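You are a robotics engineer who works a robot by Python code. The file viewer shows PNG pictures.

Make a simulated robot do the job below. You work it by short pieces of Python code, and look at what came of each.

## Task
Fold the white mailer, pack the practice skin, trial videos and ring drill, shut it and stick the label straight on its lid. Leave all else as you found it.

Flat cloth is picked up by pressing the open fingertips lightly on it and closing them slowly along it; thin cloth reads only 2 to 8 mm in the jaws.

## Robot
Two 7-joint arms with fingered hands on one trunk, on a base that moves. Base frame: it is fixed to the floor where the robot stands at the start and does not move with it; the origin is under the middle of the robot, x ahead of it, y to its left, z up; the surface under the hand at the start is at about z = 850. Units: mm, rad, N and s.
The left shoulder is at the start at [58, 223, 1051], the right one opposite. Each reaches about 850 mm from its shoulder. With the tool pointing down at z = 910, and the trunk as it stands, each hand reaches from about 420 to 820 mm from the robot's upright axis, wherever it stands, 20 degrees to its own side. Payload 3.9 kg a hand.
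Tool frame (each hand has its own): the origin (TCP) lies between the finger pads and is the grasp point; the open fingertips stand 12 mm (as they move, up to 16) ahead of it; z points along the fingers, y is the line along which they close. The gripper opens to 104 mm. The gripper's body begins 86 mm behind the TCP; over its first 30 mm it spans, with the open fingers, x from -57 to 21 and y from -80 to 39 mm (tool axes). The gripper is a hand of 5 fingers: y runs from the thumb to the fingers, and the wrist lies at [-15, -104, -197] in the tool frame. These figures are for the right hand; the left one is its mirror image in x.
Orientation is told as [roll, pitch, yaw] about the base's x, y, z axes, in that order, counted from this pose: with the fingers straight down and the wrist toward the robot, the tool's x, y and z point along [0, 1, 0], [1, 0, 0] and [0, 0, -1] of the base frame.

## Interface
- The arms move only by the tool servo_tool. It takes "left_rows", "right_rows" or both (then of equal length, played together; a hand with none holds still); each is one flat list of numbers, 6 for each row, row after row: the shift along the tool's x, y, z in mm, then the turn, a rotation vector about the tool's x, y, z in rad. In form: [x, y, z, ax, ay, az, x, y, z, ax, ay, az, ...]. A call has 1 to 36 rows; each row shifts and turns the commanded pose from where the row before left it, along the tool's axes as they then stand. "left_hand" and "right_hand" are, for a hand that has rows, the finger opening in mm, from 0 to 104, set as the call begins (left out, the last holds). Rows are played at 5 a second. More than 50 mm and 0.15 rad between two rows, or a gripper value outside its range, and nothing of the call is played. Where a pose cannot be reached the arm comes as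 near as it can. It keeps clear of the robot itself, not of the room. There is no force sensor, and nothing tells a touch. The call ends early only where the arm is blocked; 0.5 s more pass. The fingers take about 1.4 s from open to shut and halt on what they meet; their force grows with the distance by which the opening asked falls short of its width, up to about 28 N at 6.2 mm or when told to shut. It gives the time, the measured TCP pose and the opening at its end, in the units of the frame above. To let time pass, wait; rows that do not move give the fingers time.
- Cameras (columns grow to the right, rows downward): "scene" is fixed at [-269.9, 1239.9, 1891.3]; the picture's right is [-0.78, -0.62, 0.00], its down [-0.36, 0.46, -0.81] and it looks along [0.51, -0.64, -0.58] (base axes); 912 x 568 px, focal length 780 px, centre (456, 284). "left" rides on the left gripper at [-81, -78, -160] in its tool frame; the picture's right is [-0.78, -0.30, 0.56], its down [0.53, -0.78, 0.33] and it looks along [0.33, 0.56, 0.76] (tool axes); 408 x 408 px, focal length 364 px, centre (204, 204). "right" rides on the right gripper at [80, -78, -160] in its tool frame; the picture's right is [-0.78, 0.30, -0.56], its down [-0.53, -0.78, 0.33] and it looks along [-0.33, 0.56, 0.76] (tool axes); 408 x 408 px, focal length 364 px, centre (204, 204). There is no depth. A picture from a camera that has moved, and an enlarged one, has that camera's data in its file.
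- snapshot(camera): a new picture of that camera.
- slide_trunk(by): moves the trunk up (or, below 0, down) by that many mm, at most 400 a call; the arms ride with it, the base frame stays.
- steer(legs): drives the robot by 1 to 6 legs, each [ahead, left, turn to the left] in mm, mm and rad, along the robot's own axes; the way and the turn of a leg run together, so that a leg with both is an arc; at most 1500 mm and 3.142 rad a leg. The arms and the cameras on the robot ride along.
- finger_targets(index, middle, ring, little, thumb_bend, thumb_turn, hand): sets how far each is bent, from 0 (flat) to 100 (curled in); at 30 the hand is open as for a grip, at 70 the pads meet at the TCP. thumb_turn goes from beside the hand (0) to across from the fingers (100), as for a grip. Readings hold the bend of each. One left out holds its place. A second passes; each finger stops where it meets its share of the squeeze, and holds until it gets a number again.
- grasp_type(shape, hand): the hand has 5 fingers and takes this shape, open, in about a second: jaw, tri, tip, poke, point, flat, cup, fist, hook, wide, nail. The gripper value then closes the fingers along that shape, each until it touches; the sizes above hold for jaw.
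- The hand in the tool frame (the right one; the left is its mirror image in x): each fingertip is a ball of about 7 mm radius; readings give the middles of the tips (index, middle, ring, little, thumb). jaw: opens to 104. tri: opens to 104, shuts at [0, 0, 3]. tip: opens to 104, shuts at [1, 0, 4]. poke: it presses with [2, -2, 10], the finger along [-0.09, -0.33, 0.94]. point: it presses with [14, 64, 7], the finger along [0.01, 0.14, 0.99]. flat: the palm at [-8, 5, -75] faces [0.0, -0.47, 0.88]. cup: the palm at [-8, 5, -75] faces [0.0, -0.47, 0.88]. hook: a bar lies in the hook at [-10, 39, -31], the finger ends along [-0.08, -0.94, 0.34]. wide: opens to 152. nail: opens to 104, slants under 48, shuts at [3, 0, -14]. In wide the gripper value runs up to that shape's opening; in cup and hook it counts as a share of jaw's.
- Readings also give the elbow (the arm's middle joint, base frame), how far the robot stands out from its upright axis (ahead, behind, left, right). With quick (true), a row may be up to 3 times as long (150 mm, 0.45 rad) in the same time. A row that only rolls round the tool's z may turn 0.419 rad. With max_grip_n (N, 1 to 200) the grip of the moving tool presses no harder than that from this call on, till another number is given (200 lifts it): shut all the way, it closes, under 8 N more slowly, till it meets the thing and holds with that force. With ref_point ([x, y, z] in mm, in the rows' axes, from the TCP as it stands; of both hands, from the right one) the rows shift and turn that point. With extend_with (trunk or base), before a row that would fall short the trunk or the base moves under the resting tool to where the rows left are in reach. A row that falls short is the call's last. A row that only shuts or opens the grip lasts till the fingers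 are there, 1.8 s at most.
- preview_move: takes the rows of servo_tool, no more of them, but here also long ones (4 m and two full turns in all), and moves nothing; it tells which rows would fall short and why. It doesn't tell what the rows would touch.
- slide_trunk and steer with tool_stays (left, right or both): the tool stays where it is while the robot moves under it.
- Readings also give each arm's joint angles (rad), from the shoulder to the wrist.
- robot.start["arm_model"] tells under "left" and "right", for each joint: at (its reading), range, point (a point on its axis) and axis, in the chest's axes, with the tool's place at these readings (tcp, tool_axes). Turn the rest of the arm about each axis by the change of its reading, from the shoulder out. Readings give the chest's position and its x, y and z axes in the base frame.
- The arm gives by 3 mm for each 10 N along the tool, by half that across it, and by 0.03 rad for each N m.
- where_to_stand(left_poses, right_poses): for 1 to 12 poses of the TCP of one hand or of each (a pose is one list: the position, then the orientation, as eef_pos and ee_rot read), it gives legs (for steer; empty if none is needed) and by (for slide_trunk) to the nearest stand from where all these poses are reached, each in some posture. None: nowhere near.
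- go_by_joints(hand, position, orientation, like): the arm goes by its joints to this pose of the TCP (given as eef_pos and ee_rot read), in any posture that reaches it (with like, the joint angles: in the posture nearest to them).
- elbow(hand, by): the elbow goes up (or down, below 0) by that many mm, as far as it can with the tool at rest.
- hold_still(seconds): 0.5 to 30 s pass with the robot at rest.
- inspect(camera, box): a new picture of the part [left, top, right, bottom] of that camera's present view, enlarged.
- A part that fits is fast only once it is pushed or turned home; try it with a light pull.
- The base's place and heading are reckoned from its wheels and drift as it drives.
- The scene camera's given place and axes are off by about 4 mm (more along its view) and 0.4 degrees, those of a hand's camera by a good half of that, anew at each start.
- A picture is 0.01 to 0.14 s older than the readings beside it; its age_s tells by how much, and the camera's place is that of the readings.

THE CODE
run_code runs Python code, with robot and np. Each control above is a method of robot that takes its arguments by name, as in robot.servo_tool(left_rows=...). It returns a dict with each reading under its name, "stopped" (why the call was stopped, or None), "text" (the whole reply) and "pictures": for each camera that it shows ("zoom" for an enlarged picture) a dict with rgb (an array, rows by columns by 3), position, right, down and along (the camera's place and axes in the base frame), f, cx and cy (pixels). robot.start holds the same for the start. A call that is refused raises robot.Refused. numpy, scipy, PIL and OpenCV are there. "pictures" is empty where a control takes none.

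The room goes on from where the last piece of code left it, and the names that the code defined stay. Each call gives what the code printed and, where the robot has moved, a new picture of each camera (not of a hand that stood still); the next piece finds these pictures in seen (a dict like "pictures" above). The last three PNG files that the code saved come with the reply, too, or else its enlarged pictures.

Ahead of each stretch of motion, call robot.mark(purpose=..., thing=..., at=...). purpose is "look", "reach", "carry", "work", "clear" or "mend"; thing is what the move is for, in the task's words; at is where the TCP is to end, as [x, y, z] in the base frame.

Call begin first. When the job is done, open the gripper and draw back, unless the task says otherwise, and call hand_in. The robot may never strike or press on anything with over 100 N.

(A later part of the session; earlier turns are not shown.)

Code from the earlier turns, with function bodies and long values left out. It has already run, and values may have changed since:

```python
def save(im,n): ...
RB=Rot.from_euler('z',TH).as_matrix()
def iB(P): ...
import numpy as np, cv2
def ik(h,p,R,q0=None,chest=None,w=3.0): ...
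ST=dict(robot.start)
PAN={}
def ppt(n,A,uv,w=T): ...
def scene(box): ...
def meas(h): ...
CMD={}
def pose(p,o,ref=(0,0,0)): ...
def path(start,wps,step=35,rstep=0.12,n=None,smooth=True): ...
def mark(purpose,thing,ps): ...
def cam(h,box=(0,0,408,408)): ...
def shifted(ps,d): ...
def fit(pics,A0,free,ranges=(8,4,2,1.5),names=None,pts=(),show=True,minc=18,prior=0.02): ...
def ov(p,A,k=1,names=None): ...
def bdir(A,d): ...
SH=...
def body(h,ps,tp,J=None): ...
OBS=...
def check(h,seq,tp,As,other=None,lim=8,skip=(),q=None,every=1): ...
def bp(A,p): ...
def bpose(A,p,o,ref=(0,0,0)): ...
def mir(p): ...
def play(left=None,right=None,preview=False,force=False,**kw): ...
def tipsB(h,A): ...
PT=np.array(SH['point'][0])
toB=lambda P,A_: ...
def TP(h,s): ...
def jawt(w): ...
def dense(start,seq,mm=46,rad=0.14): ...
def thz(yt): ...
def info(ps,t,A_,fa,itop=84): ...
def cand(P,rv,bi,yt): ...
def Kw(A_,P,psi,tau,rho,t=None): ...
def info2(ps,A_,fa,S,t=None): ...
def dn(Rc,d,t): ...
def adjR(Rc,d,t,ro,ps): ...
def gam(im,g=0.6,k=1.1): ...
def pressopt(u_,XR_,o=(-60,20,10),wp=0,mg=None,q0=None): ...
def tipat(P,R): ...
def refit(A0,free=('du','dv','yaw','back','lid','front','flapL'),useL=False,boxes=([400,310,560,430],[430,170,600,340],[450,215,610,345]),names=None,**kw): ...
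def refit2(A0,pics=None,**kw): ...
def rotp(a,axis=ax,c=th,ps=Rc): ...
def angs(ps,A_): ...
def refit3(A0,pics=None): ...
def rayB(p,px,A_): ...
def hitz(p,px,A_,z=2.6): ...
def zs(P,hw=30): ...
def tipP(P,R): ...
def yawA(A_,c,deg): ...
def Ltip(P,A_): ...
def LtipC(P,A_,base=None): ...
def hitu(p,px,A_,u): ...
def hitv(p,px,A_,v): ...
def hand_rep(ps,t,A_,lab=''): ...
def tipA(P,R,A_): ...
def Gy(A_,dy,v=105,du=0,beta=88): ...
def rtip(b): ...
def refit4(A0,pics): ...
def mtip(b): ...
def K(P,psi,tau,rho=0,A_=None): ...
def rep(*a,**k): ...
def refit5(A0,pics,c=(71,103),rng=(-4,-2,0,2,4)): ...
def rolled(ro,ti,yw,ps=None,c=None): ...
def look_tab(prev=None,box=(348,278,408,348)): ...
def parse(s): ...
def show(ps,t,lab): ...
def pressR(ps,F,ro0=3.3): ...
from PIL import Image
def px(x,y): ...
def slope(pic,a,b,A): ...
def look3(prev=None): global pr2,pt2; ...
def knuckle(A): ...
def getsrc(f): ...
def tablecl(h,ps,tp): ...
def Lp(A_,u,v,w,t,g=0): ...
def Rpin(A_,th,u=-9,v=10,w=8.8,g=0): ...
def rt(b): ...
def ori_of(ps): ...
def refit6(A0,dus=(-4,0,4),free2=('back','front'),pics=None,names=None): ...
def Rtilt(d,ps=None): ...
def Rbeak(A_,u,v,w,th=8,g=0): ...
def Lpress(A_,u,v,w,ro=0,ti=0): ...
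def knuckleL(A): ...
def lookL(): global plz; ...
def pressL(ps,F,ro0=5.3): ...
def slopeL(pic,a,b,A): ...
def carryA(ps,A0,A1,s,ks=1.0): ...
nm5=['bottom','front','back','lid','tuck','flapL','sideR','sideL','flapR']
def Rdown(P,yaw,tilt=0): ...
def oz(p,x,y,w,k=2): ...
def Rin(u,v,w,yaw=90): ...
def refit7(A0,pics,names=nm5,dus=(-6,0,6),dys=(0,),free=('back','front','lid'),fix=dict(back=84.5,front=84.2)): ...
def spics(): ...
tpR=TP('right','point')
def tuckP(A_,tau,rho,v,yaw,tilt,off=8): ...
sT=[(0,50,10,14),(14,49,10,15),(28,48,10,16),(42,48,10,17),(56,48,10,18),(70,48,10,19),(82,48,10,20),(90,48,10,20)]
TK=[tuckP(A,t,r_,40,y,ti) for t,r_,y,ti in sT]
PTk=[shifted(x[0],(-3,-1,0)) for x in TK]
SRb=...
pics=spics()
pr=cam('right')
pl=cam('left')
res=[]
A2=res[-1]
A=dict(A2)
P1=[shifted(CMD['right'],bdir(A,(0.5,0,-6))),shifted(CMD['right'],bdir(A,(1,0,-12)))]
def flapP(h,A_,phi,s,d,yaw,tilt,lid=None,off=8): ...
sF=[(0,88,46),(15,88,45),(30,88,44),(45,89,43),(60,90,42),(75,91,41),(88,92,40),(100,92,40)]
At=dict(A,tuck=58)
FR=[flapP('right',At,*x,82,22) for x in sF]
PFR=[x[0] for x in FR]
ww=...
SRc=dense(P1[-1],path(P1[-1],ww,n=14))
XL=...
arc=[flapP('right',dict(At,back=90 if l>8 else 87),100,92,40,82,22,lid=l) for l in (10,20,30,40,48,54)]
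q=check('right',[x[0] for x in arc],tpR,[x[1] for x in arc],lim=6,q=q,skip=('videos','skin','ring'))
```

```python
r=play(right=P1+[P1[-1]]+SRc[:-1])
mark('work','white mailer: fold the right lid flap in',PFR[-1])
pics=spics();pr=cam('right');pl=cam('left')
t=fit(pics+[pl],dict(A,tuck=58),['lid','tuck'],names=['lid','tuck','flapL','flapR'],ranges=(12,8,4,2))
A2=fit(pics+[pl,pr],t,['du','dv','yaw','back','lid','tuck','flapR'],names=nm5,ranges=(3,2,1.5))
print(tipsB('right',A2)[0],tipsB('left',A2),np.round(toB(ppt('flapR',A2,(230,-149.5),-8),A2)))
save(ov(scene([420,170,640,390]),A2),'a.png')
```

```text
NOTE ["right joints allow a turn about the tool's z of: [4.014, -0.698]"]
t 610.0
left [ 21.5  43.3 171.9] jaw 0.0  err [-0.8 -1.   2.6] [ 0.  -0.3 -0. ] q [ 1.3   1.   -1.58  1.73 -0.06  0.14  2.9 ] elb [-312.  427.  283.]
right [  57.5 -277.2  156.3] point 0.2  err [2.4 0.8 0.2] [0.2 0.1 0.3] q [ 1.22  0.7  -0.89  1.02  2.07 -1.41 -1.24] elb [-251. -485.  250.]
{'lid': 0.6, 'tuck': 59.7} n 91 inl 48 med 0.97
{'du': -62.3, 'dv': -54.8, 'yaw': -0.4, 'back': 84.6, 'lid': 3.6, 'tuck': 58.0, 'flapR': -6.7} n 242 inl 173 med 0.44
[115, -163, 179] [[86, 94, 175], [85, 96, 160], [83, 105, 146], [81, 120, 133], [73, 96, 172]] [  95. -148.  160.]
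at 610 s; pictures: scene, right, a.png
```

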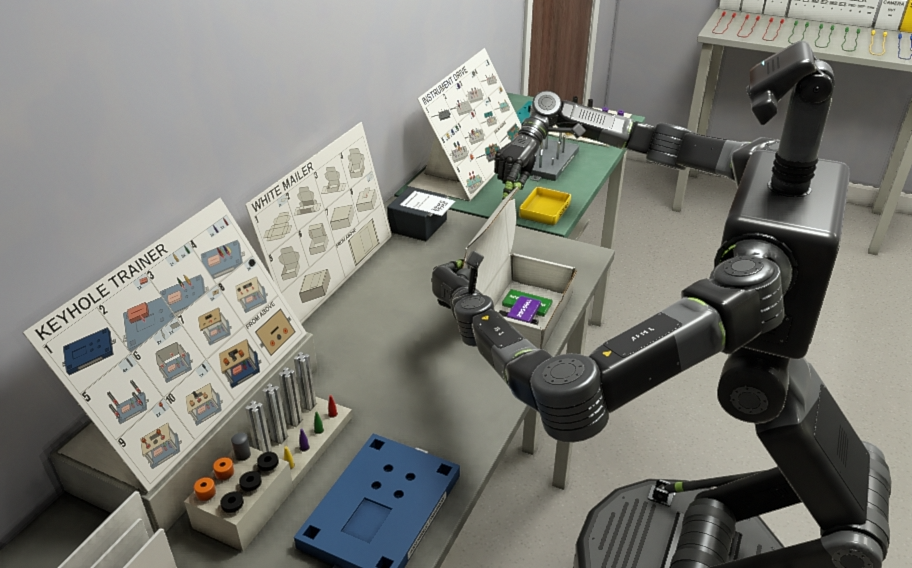

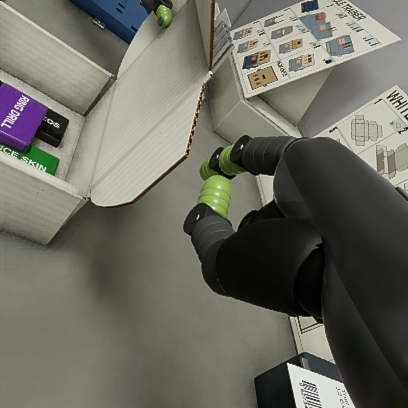

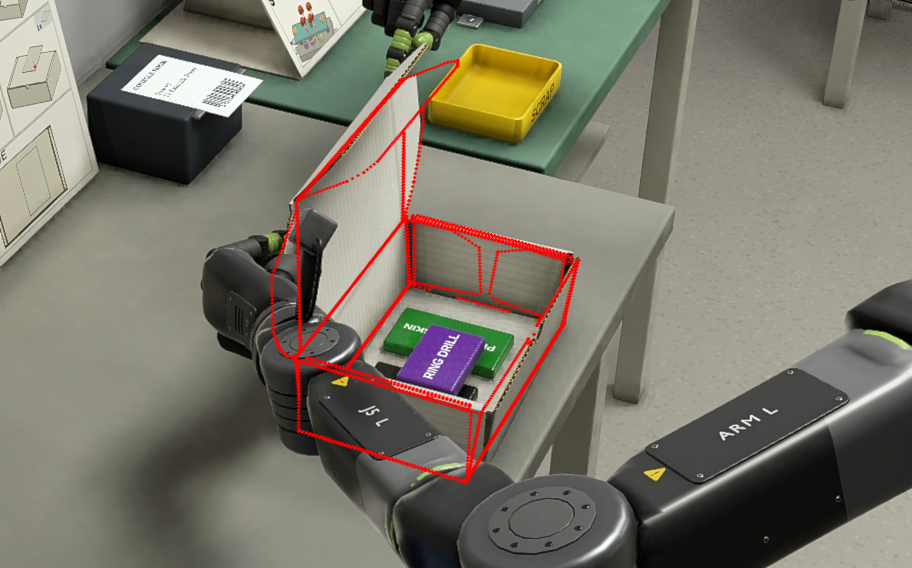

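```python
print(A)
for f in ['refit7','spics','ov','save','flapP','tuckP','check','play','path','mark','scene','cam','tipsB']:
    try: print(getsrc(f))
    except Exception as e: print(f,e)
```

```text
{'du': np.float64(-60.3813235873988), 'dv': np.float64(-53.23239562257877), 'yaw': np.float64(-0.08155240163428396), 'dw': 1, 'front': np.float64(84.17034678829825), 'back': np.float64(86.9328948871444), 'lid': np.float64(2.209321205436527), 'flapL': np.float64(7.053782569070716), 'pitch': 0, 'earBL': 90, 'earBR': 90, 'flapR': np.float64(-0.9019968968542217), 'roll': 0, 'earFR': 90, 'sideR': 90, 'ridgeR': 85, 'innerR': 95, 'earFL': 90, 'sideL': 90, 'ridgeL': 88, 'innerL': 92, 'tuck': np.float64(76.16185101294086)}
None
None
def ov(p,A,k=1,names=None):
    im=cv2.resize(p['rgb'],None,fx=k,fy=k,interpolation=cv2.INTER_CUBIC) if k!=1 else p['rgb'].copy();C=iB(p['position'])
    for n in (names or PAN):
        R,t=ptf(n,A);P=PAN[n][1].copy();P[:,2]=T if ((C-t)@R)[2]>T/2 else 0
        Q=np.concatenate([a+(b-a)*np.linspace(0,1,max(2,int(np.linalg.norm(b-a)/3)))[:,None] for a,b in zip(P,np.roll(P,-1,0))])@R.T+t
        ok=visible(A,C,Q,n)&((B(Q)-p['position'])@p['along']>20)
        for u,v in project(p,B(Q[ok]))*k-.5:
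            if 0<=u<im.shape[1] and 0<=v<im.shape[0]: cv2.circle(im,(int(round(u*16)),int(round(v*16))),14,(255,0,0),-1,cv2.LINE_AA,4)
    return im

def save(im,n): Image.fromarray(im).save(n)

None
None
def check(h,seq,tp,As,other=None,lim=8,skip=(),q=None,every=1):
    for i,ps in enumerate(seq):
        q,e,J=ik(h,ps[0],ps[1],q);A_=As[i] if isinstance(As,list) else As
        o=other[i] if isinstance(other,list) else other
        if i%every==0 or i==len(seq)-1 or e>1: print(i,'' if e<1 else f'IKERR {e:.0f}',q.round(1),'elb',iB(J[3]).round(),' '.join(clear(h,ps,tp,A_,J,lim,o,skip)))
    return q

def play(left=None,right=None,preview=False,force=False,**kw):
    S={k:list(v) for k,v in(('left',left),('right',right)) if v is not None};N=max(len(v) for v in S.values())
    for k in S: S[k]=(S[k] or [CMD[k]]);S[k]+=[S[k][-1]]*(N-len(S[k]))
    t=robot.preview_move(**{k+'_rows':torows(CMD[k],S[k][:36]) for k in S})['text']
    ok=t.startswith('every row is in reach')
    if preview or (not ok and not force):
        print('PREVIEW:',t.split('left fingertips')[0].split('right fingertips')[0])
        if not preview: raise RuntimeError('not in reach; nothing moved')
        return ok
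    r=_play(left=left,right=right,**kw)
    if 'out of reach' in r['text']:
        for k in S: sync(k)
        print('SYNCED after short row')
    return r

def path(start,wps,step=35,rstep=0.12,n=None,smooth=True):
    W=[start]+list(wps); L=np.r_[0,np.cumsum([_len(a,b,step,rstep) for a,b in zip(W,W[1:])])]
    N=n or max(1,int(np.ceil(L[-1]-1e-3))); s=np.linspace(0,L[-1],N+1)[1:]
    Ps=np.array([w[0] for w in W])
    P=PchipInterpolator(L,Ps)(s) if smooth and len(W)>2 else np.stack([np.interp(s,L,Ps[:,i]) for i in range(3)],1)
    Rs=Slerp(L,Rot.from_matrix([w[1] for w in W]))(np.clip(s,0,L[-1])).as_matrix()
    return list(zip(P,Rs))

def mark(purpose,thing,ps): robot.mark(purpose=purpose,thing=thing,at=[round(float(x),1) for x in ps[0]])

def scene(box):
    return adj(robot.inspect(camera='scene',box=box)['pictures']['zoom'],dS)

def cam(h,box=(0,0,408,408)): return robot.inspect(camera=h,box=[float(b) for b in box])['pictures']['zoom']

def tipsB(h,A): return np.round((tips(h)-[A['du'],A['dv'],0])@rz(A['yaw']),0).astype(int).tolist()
at 610 s; pictures: none, as the robot has not moved
```

```python
import inspect as _ins, linecache
def gs(f):
    fn=globals()[f]
    try: return _ins.getsrc(fn)
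    except Exception: pass
    try:
        c=fn.__code__; L=linecache.getlines(c.co_filename); 
        out=[L[c.co_firstlineno-1]]
        for l in L[c.co_firstlineno:]:
            if l.strip() and not l[0].isspace(): break
            out.append(l)
        return ''.join(out)
    except Exception as e: return str(e)
for f in ['getsrc','refit7','spics','flapP','tuckP','ppt','clear','body','fit','Rdown','pose','bpose','_play','upd','grip']:
    print(gs(f))
```

```text
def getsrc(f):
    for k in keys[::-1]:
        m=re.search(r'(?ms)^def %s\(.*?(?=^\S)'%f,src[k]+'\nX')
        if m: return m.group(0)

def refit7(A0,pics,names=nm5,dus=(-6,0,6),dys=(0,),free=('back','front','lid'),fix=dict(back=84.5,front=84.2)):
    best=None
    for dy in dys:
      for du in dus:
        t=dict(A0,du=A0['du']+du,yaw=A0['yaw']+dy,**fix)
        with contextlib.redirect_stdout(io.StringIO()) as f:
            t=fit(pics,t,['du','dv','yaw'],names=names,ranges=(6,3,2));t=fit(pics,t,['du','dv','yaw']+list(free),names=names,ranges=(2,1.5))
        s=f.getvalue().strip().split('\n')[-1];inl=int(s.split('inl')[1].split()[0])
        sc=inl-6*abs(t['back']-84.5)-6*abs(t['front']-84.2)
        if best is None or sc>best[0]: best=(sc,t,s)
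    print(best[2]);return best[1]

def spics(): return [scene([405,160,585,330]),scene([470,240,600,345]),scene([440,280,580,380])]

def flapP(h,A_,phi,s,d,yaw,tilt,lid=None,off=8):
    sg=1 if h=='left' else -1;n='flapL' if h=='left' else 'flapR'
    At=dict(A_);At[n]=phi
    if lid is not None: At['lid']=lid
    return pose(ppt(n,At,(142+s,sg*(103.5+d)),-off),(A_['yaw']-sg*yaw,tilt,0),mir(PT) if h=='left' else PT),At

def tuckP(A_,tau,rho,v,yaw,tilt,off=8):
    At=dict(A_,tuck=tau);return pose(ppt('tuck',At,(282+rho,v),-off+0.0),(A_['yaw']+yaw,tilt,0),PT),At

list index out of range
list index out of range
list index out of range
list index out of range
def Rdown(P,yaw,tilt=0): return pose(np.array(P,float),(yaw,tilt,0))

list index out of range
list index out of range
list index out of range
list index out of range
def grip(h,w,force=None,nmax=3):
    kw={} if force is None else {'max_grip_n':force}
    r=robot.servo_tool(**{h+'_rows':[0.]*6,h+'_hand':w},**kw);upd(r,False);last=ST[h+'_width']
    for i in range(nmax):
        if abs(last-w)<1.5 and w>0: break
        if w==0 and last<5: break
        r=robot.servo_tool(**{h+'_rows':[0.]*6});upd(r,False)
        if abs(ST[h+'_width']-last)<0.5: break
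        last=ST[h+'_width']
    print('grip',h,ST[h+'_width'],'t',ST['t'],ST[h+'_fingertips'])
at 610 s; pictures: none, as the robot has not moved
```

```python
for f in ['ppt','clear','body','fit','pose','bpose','_play','upd','ptf','shifted','bdir','rot_about','TP','jawt']:
    print(getsrc(f))
P3=spics()
A3=refit7(dict(A,du=-63,dv=-54.5,yaw=0,tuck=38,lid=0),P3,dys=(0,2,4),free=('back','front','lid','tuck','flapR'))
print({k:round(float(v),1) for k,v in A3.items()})
save(ov(P3[0],A3),'a.png');save(P3[0]['rgb'],'b.png')
save(robot.snapshot(camera='scene')['pictures']['scene']['rgb'],'c.png')
```

```text
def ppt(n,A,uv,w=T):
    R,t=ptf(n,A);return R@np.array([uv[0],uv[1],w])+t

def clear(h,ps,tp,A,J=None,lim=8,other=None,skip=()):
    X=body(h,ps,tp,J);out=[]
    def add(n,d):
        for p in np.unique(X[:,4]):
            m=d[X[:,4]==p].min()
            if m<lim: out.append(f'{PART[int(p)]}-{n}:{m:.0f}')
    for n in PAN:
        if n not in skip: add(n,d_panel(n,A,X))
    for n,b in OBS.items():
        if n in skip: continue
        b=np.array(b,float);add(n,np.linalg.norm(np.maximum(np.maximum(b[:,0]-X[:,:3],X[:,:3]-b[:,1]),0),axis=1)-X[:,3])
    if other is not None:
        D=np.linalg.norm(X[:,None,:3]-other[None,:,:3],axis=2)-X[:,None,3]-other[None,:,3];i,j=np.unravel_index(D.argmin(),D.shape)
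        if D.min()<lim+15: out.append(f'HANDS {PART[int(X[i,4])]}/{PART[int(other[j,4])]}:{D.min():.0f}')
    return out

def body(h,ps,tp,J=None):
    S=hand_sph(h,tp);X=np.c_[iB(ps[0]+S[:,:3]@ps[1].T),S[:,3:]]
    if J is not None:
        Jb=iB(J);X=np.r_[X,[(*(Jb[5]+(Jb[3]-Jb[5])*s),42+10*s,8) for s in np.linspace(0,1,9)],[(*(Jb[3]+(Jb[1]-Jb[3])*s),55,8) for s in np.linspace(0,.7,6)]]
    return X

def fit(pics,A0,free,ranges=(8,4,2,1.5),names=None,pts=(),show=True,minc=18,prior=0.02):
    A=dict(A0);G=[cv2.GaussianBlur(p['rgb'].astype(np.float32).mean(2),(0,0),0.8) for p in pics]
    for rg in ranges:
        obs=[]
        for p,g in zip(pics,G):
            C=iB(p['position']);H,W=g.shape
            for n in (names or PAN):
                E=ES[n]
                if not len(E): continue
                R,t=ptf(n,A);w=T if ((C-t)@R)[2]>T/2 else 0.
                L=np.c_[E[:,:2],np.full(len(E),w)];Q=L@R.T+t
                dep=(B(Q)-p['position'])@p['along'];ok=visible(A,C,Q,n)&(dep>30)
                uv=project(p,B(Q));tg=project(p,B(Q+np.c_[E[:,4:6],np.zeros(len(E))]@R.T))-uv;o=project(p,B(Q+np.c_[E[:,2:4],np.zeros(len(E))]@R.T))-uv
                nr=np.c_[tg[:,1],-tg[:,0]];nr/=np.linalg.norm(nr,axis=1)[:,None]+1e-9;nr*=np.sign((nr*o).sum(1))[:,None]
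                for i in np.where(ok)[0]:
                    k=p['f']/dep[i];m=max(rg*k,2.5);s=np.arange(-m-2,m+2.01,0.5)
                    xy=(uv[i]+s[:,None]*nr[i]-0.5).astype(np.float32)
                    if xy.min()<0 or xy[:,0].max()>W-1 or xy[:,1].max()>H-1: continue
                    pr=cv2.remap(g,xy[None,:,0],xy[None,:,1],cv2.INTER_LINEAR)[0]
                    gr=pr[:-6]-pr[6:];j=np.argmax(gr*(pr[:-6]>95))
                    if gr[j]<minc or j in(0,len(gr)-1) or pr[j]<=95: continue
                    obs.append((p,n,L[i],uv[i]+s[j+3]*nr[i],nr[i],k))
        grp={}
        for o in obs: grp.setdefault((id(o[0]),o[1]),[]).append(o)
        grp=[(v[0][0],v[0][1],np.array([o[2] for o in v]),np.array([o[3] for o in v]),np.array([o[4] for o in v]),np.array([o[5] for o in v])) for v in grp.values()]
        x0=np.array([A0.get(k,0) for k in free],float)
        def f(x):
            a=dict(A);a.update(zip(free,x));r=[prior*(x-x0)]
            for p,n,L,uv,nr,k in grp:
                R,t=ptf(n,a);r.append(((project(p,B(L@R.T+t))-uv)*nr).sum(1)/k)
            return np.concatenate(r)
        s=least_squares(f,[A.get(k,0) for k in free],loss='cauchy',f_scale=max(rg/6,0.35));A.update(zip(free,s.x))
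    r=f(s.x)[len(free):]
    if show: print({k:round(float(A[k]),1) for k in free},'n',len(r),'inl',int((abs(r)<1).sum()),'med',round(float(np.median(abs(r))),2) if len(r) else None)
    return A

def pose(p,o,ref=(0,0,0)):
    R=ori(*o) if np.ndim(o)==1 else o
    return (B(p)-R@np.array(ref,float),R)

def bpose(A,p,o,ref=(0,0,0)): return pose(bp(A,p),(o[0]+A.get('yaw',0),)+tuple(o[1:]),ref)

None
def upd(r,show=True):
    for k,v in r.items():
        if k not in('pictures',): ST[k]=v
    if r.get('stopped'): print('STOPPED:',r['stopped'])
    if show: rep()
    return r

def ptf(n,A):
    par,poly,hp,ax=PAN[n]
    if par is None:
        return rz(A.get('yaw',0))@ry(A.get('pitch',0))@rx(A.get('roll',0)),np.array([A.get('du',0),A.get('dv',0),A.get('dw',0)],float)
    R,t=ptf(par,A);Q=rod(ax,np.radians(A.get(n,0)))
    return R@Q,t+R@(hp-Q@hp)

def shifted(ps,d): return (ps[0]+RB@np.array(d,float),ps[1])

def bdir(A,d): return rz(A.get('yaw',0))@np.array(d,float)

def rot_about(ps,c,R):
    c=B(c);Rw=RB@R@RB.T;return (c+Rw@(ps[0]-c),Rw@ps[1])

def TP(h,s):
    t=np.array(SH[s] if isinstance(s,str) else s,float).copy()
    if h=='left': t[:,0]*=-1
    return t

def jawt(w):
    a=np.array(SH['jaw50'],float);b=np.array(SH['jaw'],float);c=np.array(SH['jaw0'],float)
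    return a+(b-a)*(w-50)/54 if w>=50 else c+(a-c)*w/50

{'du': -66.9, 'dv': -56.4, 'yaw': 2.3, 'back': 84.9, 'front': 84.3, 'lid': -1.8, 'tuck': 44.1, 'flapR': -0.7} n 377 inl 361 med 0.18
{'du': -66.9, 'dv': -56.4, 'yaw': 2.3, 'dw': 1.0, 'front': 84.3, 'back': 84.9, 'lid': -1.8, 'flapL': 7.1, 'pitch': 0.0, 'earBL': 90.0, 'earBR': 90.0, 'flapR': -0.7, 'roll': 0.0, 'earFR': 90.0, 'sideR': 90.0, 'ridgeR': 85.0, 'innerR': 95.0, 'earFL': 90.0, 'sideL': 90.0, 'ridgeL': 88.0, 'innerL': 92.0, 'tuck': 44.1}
at 610 s; pictures: a.png, b.png, c.png
```

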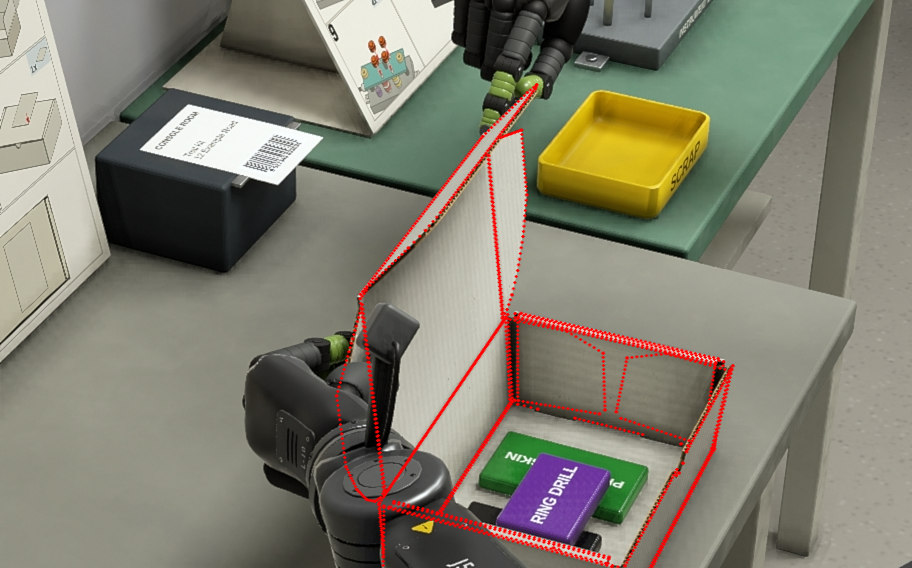

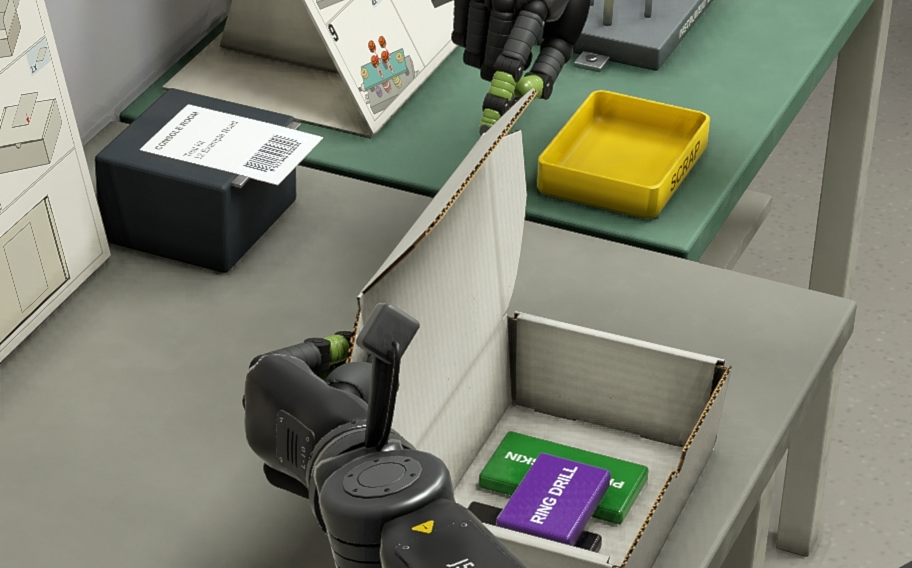

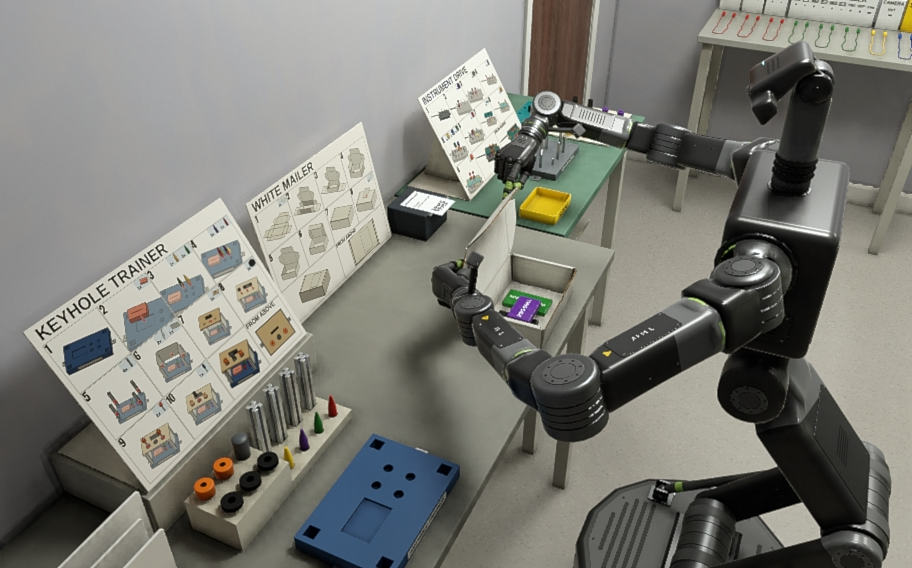

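```python
A=dict(A3)
p=scene([245,160,395,310]);save(p['rgb'],'a.png')
print(sF); print(PT, SH['point'])
print(tipsB('left',A),tipsB('right',A))
print({k:(v[0],np.round(v[1][:,:2],1).tolist()) for k,v in PAN.items() if k in('lid','tuck','flapL','flapR','back','front')})
print(OBS)
print(ST['left_width'],ST['right_width'])
save(cam('right')['rgb'],'b.png');save(cam('left')['rgb'],'c.png')
```

```text
[(0, 88, 46), (15, 88, 45), (30, 88, 44), (45, 89, 43), (60, 90, 42), (75, 91, 41), (88, 92, 40), (100, 92, 40)]
[13.5 61.8 -0.5] [[13.5, 61.8, -0.5], [-9.9, -8.8, -57], [-23.9, -9.6, -61.8], [-37, -9, -66.6], [18, 30.8, -27.3]]
[[95, 92, 175], [94, 93, 160], [93, 102, 146], [91, 118, 133], [82, 93, 172]] [[112, -167, 179], [120, -254, 206], [134, -263, 211], [146, -266, 215], [101, -205, 193]]
{'front': ('bottom', [[-71.5, -113.0], [-71.5, 113.0], [-143.0, 113.0], [-143.0, 10.0], [-136.0, 7.0], [-133.0, 0.0], [-136.0, -7.0], [-143.0, -10.0], [-143.0, -113.0]]), 'back': ('bottom', [[71.5, -113.0], [71.5, 113.0], [142.0, 113.0], [142.0, -113.0]]), 'lid': ('back', [[142.0, -105.0], [142.0, 105.0], [282.0, 105.0], [282.0, -105.0]]), 'tuck': ('lid', [[282.0, -101.0], [282.0, 101.0], [330.0, 100.0], [343.0, 94.0], [349.0, 80.0], [349.0, -80.0], [343.0, -94.0], [330.0, -100.0]]), 'flapL': ('lid', [[145.0, 103.5], [146.0, 113.0], [151.0, 124.0], [162.0, 138.0], [180.0, 153.0], [205.0, 166.0], [254.0, 166.0], [277.0, 103.5]]), 'flapR': ('lid', [[145.0, -103.5], [146.0, -113.0], [151.0, -124.0], [162.0, -138.0], [180.0, -153.0], [205.0, -166.0], [254.0, -166.0], [277.0, -103.5]])}
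{'table': ((-170, 420), (-395, 900), (-40, 1)), 'stand': ((108, 235), (348, 700), (0, 45)), 'cones': ((120, 150), (362, 600), (0, 95)), 'profiles': ((178, 215), (362, 560), (0, 175)), 'blue': ((-160, 55), (382, 680), (0, 28)), 'ksheet': ((308, 420), (195, 720), (0, 400)), 'msheet': ((352, 420), (-215, 200), (0, 350)), 'disp': ((255, 420), (-345, -222), (0, 78)), 'label': ((227, 262), (-328, -247), (68, 80)), 'ring': ((132, 204), (-312, -220), (0, 16)), 'videos': ((12, 108), (-354, -296), (0, 16)), 'skin': ((-118, -5), (-362, -288), (0, 16)), 'green': ((-55, 700), (-1200, -385), (-30, 10)), 'tray': ((-3, 102), (-562, -426), (0, 35)), 'pins': ((70, 210), (-840, -610), (0, 115)), 'isheet': ((240, 420), (-760, -395), (0, 330))}
0.0 0.2
at 610 s; pictures: a.png, b.png, c.png
```

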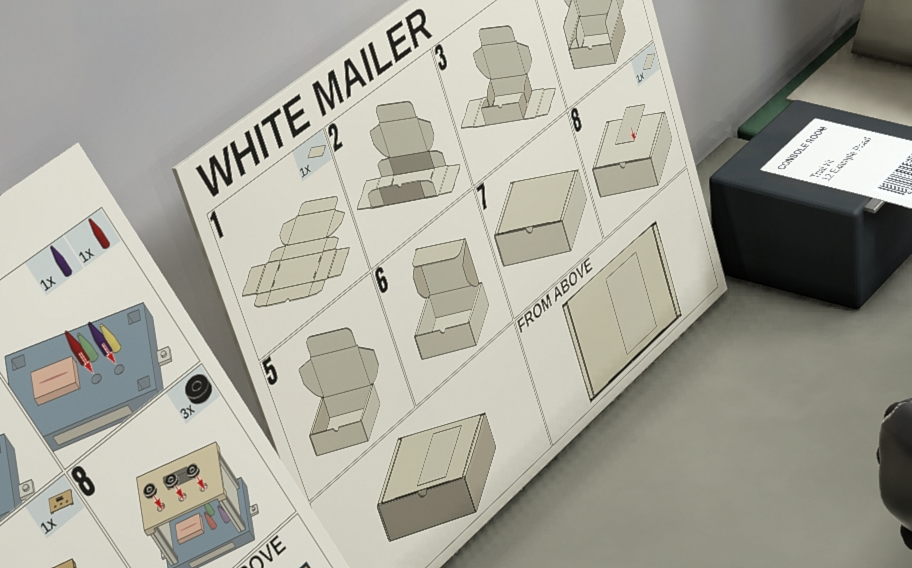

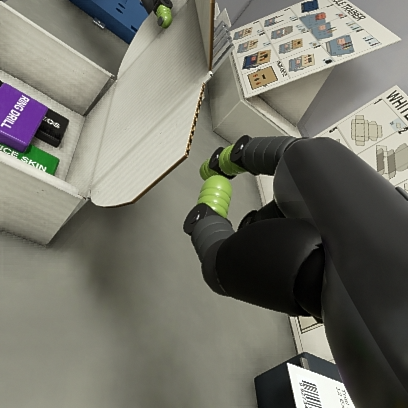

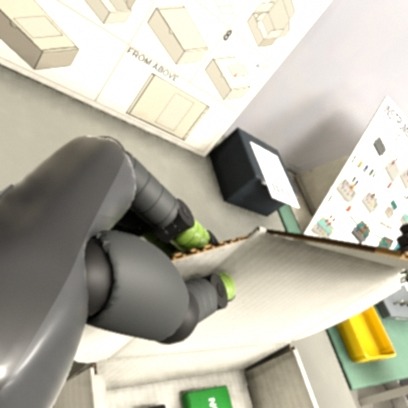

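```python
SK=('ring','videos','skin')
for k in SK: OBS.pop(k,None)
sF=[(0,100,51),(15,100,50),(30,100,49),(45,100,48),(60,100,48),(75,100,48),(88,100,48)]
FR=[flapP('right',A,*x,82,22) for x in sF];PFR=[f[0] for f in FR]
print([toB(iB(p[0]+p[1]@PT),A).round().tolist() for p in PFR])
print('cur cmd tip',toB(iB(CMD['right'][0]+CMD['right'][1]@PT),A).round(1),'meas',tipsB('right',A)[0])
oL=body('left',CMD['left'],TP('left',jawt(0)))
q=check('right',PFR,TP('right','point'),[f[1] for f in FR],other=oL,q=np.array(ST['right_joints']) if 'right_joints' in ST else None)
print([k for k in ST])
FL=[flapP('left',dict(A,flapR=80),*x,82,22) for x in sF];PFL=[f[0] for f in FL]
q=check('left',PFL,TP('left','point'),[f[1] for f in FL])
LL=[flapP('left',dict(A,back=88,flapR=95),95,100,48,82,22,lid=l) for l in (10,20,30,40,50,58)]
q=check('left',[f[0] for f in LL],TP('left','point'),[f[1] for f in LL],q=q)
print(CMD['left'],RB.T@CMD['left'][1], RB.T@PFL[0][1])
```

```text
[[99.0, -154.0, 170.0], [85.0, -154.0, 172.0], [73.0, -150.0, 173.0], [62.0, -144.0, 175.0], [53.0, -135.0, 176.0], [46.0, -124.0, 177.0], [43.0, -114.0, 177.0]]
cur cmd tip [ 110.1 -167.7  179.7] meas [112, -167, 179]
0  [ 1.2  0.7 -0.8  1.1  2.  -1.4 -1.2] elb [-252. -479.  238.] idx-flapR:-1
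1  [ 1.1  0.7 -0.8  1.1  2.  -1.4 -1.2] elb [-262. -488.  231.] idx-flapR:1
2  [ 1.1  0.7 -0.8  1.2  2.  -1.4 -1.2] elb [-271. -495.  226.] idx-flapR:1
3  [ 1.1  0.7 -0.7  1.3  2.  -1.4 -1.1] elb [-278. -500.  221.] idx-flapR:1
4  [ 1.   0.8 -0.7  1.4  2.  -1.4 -1.1] elb [-283. -503.  217.] idx-flapR:1
5  [ 1.   0.8 -0.7  1.4  2.  -1.3 -1. ] elb [-285. -503.  213.] idx-flapR:1
6  [ 1.   0.7 -0.7  1.4  1.9 -1.3 -1. ] elb [-285. -501.  210.] idx-flapR:1
['stopped', 'text', 't', 'left_eef_pos', 'left_ee_rot', 'left_width', 'left_shape', 'left_bend', 'left_fingertips', 'left_joint angles', 'left_elbow', 'right_eef_pos', 'right_ee_rot', 'right_width', 'right_shape', 'right_bend', 'right_fingertips', 'right_joint angles', 'right_elbow', 'trunk travel left (down, up)', 'robot x, y, heading', 'stands out', 'chest position', 'chest axes', 'pictures', 'arm_model', "left joints allow a turn about the tool's z of", "right joints allow a turn about the tool's z of", 'right hand out of reach, approached as far as the arm can', 'every row is in reach', 'right fingertips at the last pose, as now bent (base frame)']
0  [ 1.5  0.9 -1.5  1.2 -0.6  1.1  1.8] elb [-281.  400.  312.] idx-flapL:-1
1  [ 1.4  0.9 -1.5  1.3 -0.7  1.1  1.8] elb [-292.  409.  308.] idx-flapL:1
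2  [ 1.4  1.  -1.4  1.3 -0.7  1.1  1.8] elb [-301.  416.  306.] idx-flapL:1
3  [ 1.4  1.  -1.4  1.4 -0.7  1.1  1.9] elb [-308.  421.  306.] idx-flapL:1
4  [ 1.4  1.  -1.4  1.5 -0.7  1.   1.9] elb [-312.  425.  306.] idx-flapL:1
5  [ 1.4  1.  -1.4  1.5 -0.7  1.   1.9] elb [-314.  425.  307.] idx-flapL:1
6  [ 1.4  1.  -1.4  1.5 -0.8  1.   2. ] elb [-312.  425.  307.] idx-flapL:1
0  [ 1.4  1.1 -1.4  1.7 -0.8  0.9  2. ] elb [-331.  437.  305.] idx-flapL:1
1  [ 1.3  1.1 -1.4  1.7 -0.8  0.8  2. ] elb [-342.  442.  301.] idx-flapL:1
2  [ 1.3  1.1 -1.4  1.8 -0.8  0.8  2. ] elb [-350.  446.  296.] idx-flapL:1
3  [ 1.2  1.1 -1.4  1.8 -0.8  0.8  1.9] elb [-357.  448.  290.] idx-flapL:1
4  [ 1.2  1.2 -1.4  1.8 -0.8  0.8  1.9] elb [-361.  449.  282.] idx-flapL:1
5  [ 1.1  1.1 -1.4  1.8 -0.8  0.7  1.9] elb [-363.  448.  274.] idx-flapL:1 idx-ridgeL:7 idx-innerL:7
(array([ 503.65478456,  221.60098111, 1019.27589596]), array([[-0.12481535,  0.96778367,  0.21866848],
       [ 0.18332679,  0.23909239, -0.95353349],
       [-0.97509611, -0.07892782, -0.20726308]])) [[-0.08235728  0.99657111  0.00795643]
 [ 0.20592441  0.02482791 -0.97825289]
 [-0.97509611 -0.07892782 -0.20726308]] [[ 0.98393174  0.16554409  0.06688416]
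 [ 0.17854506 -0.91228562 -0.36858732]
 [ 0.          0.37460659 -0.92718385]]
at 610 s; pictures: none, as the robot has not moved
```

```python
mark('work','right lid flap of the mailer',PFR[-1])
seq=path(CMD['right'],[shifted(PFR[0],bdir(A,(3,0,0)))],n=2)+path(shifted(PFR[0],bdir(A,(3,0,0))),PFR[1:],n=10)
r=play(right=seq)
P3=spics()
A4=refit7(dict(A,flapR=85),P3,dus=(-3,0,3),dys=(-2,0,2),free=('back','front','lid','tuck','flapR'))
print(tipsB('right',A4),tipsB('left',A4))
save(ov(P3[0],A4),'a.png')
```

```text
NOTE ["right joints allow a turn about the tool's z of: [3.665, -2.094]"]
t 612.9
left [ 21.4  43.3 171.8] jaw 0.0  err [-0.9 -1.   2.5] [ 0.1 -0.5 -0.2] q [ 1.3   1.   -1.58  1.73 -0.07  0.14  2.9 ] elb [-312.  427.  283.]
right [  -9.6 -227.4  151.7] point 95.8  err [ 2.5 -0.7 -1.7] [0.2 0.3 0.2] q [ 1.09  0.81 -0.9   1.44  2.07 -1.24 -1.06] elb [-288. -515.  235.]
{'du': -67.9, 'dv': -55.6, 'yaw': -0.2, 'back': 84.2, 'front': 85.2, 'lid': -1.7, 'tuck': 44.5, 'flapR': 86.8} n 91 inl 75 med 0.45
[[51, -113, 175], [66, -200, 202], [81, -207, 207], [93, -210, 210], [43, -152, 188]] [[93, 94, 177], [91, 98, 161], [90, 105, 146], [87, 119, 133], [80, 95, 173]]
at 613 s; pictures: scene, right, a.png
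```

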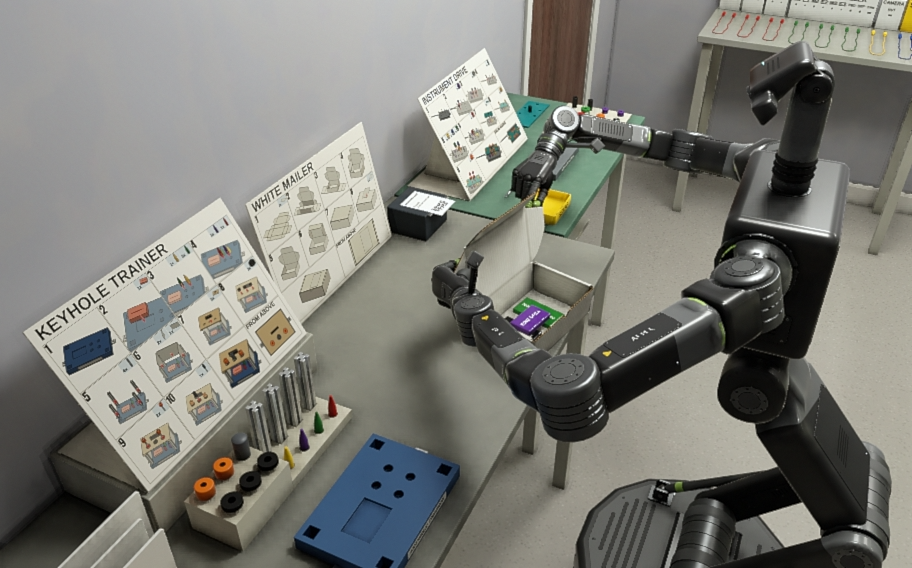

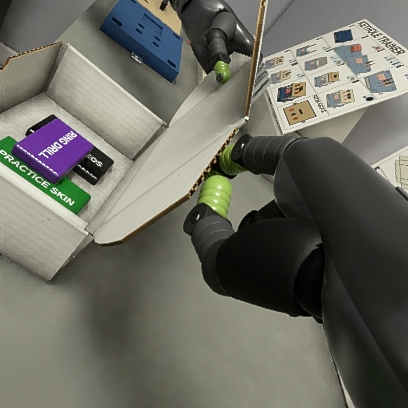

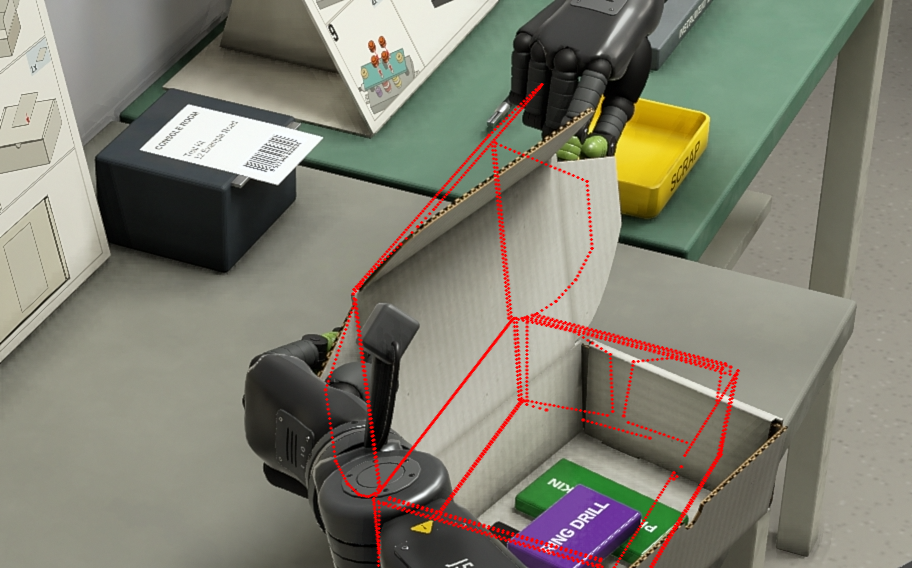

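```python
def about(A_,c,dy):
    cw=bp(A_,c);t=dict(A_,yaw=A_['yaw']+dy);d=cw-bp(t,c);t['du']+=d[0];t['dv']+=d[1];return t
P4=[scene([430,170,610,340]),scene([490,240,620,345]),scene([460,280,600,380])]
res=[]
for dy in (-8,-10,-12,-14,-16,-18):
    t=refit7(dict(about(A,(87,95,0),dy),flapR=30),P4,dus=(0,),dys=(0,),free=('back','front','lid','tuck'));res.append(t)
```

```text
{'du': -80.9, 'dv': -43.6, 'yaw': -7.5, 'back': 83.8, 'front': 84.5, 'lid': -0.9, 'tuck': 43.2} n 87 inl 70 med 0.4
{'du': -83.4, 'dv': -27.1, 'yaw': -8.1, 'back': 87.3, 'front': 82.9, 'lid': -5.6, 'tuck': 45.7} n 140 inl 110 med 0.41
{'du': -85.9, 'dv': -30.0, 'yaw': -9.5, 'back': 85.2, 'front': 83.5, 'lid': -2.8, 'tuck': 43.8} n 152 inl 99 med 0.67
{'du': -92.7, 'dv': -34.7, 'yaw': -12.8, 'back': 83.2, 'front': 85.5, 'lid': -0.7, 'tuck': 44.5} n 210 inl 186 med 0.34
{'du': -92.5, 'dv': -34.7, 'yaw': -12.7, 'back': 83.5, 'front': 85.2, 'lid': -1.1, 'tuck': 44.8} n 206 inl 188 med 0.31
{'du': -92.3, 'dv': -29.8, 'yaw': -12.6, 'back': 81.6, 'front': 85.8, 'lid': 1.4, 'tuck': 40.5} n 232 inl 207 med 0.26
at 613 s; pictures: 2055_zoom.png, 2056_zoom.png, 2057_zoom.png
```

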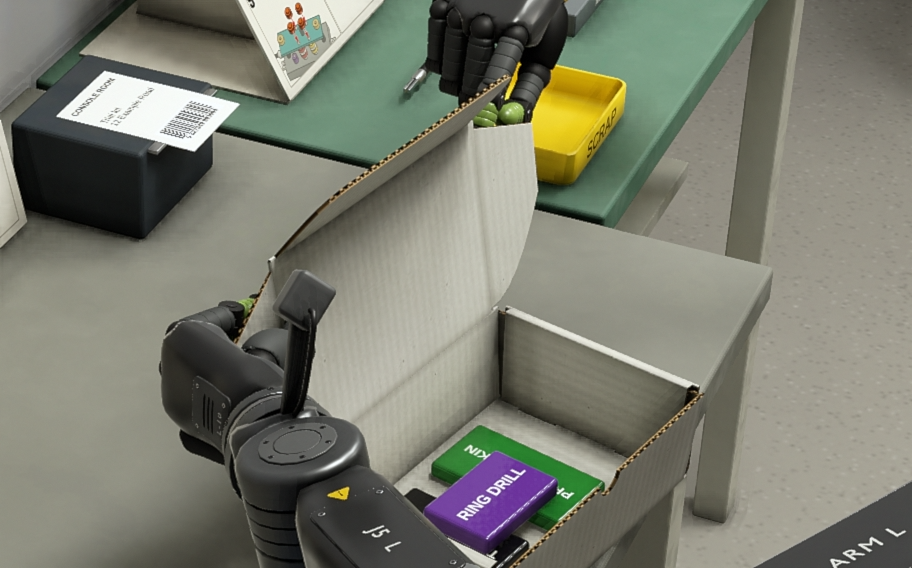

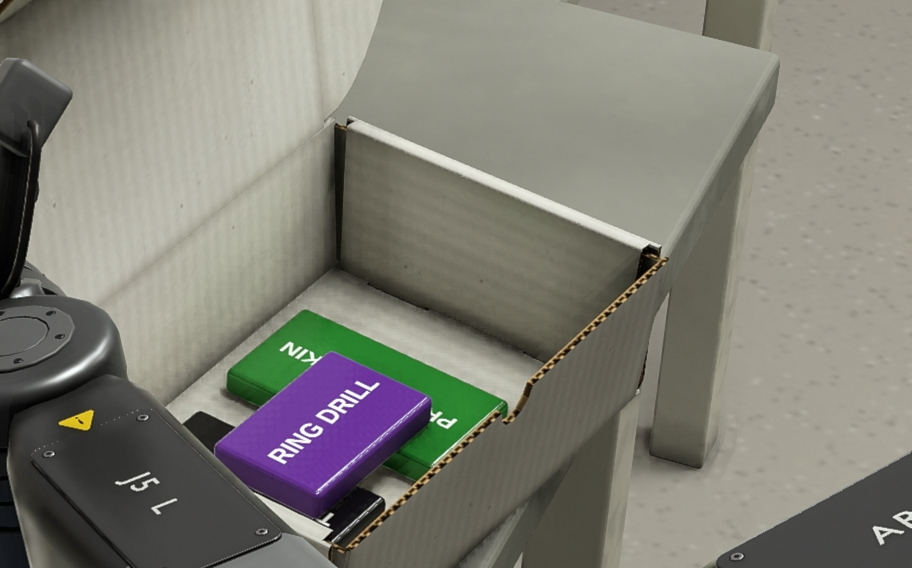

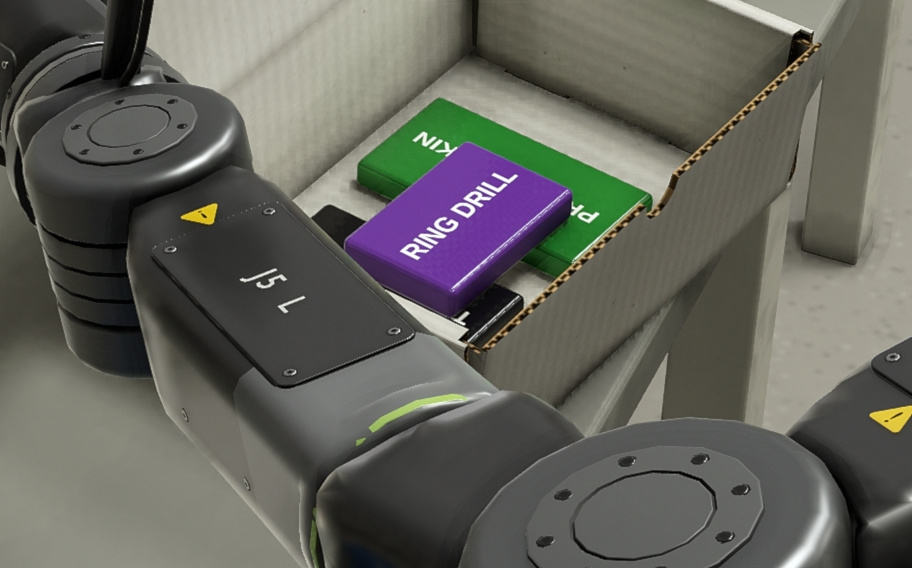

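```python
for fr in (15,22,29):
    t=refit7(dict(res[-1],flapR=fr,du=-92,dv=-31),P4+[seen['right']],names=list(nm5)+['flapR'] if 'flapR' not in nm5 else nm5,dus=(0,),dys=(-1,0),free=('back','front','lid','tuck','flapR'));res.append(t)
A4=res[-2]
print(nm5)
print(tipsB('right',A4),tipsB('left',A4))
print([bp(A4,c).round().tolist() for c in [(-71.5,-116,0),(-71.5,116,0),(71.5,-116,0),(71.5,116,0)]])
save(ov(P4[0],A4),'a.png');save(ov(cam('right'),A4),'b.png');save(ov(cam('left'),A4),'c.png')
```

```text
{'du': -93.5, 'dv': -33.7, 'yaw': -12.8, 'back': 82.1, 'front': 86.2, 'lid': 2.6, 'tuck': 42.2, 'flapR': 13.0} n 299 inl 232 med 0.39
{'du': -93.6, 'dv': -33.2, 'yaw': -12.6, 'back': 82.5, 'front': 86.2, 'lid': 5.7, 'tuck': 38.4, 'flapR': 18.3} n 265 inl 213 med 0.36
{'du': -91.6, 'dv': -36.6, 'yaw': -12.6, 'back': 84.5, 'front': 84.2, 'lid': 4.2, 'tuck': 41.6, 'flapR': 34.6} n 255 inl 201 med 0.41
['bottom', 'front', 'back', 'lid', 'tuck', 'flapL', 'sideR', 'sideL', 'flapR']
[[104, -116, 175], [138, -197, 202], [153, -201, 207], [166, -201, 210], [104, -156, 188]] [[100, 96, 177], [98, 99, 161], [95, 106, 146], [90, 119, 133], [88, 94, 173]]
[[-189.0, -131.0, 0.0], [-138.0, 96.0, 0.0], [-49.0, -162.0, 0.0], [2.0, 64.0, 0.0]]
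at 613 s; pictures: a.png, b.png, c.png
```

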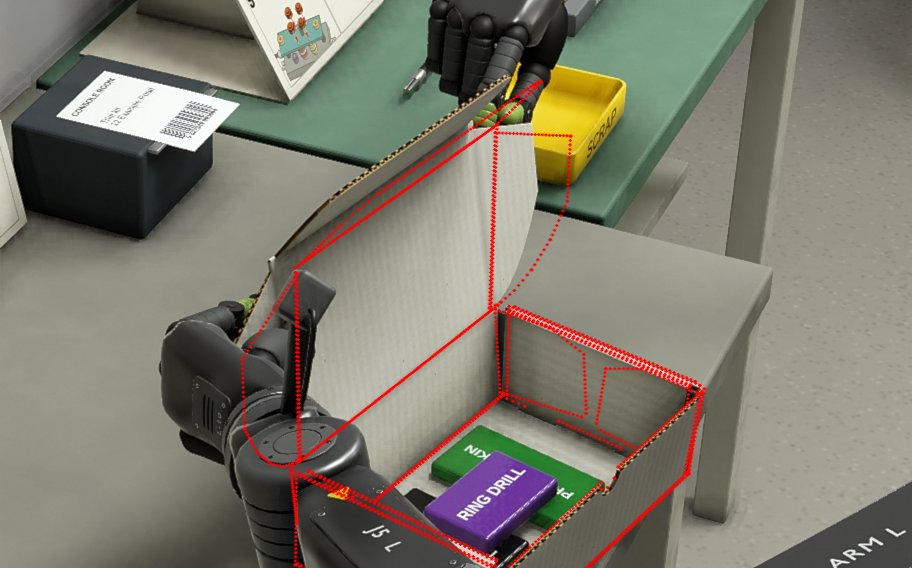

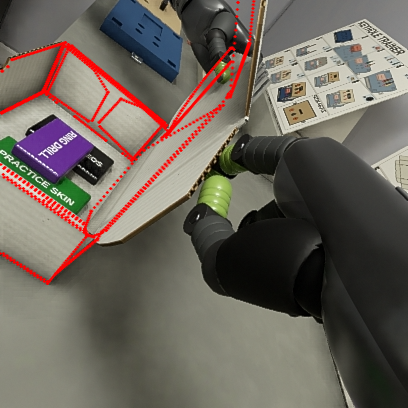

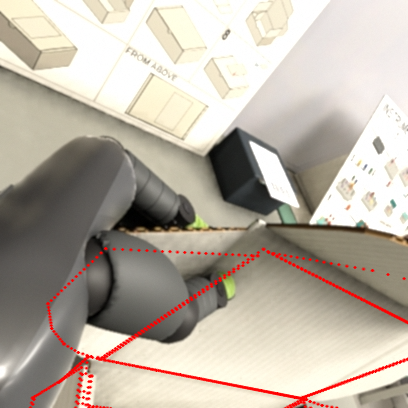

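```python
P4b=P4+[cam('right'),cam('left')]
for l,fr in ((-3,10),(-5,10),(-4,16),(-4,5)):
    t=refit7(dict(A4,flapR=fr,lid=l,tuck=44,du=-93,dv=-33),P4b,dus=(0,),dys=(0,),free=('back','front','lid','tuck','flapR','flapL'));res.append(t)
A4=res[-2]
print(tipsB('right',A4),tipsB('left',A4))
save(ov(P4[0],A4),'a.png');save(ov(P4b[3],A4),'b.png');save(ov(P4b[4],A4),'c.png')
```

```text
{'du': -93.6, 'dv': -32.8, 'yaw': -12.6, 'back': 83.5, 'front': 86.3, 'lid': -2.4, 'tuck': 43.2, 'flapR': 3.8, 'flapL': 11.1} n 446 inl 383 med 0.35
{'du': -95.9, 'dv': -32.1, 'yaw': -11.5, 'back': 83.1, 'front': 86.9, 'lid': -3.5, 'tuck': 44.9, 'flapR': 6.4, 'flapL': 10.2} n 448 inl 353 med 0.51
{'du': -92.4, 'dv': -33.0, 'yaw': -11.8, 'back': 86.0, 'front': 84.5, 'lid': -6.1, 'tuck': 44.8, 'flapR': 5.8, 'flapL': 10.5} n 409 inl 321 med 0.44
{'du': -92.4, 'dv': -32.8, 'yaw': -12.1, 'back': 86.1, 'front': 84.9, 'lid': -6.0, 'tuck': 44.4, 'flapR': 2.6, 'flapL': 10.9} n 464 inl 352 med 0.42
[[101, -118, 175], [134, -200, 202], [149, -204, 207], [162, -204, 210], [101, -158, 188]] [[101, 94, 177], [99, 97, 161], [96, 104, 146], [90, 117, 133], [88, 92, 173]]
at 613 s; pictures: a.png, b.png, c.png
```

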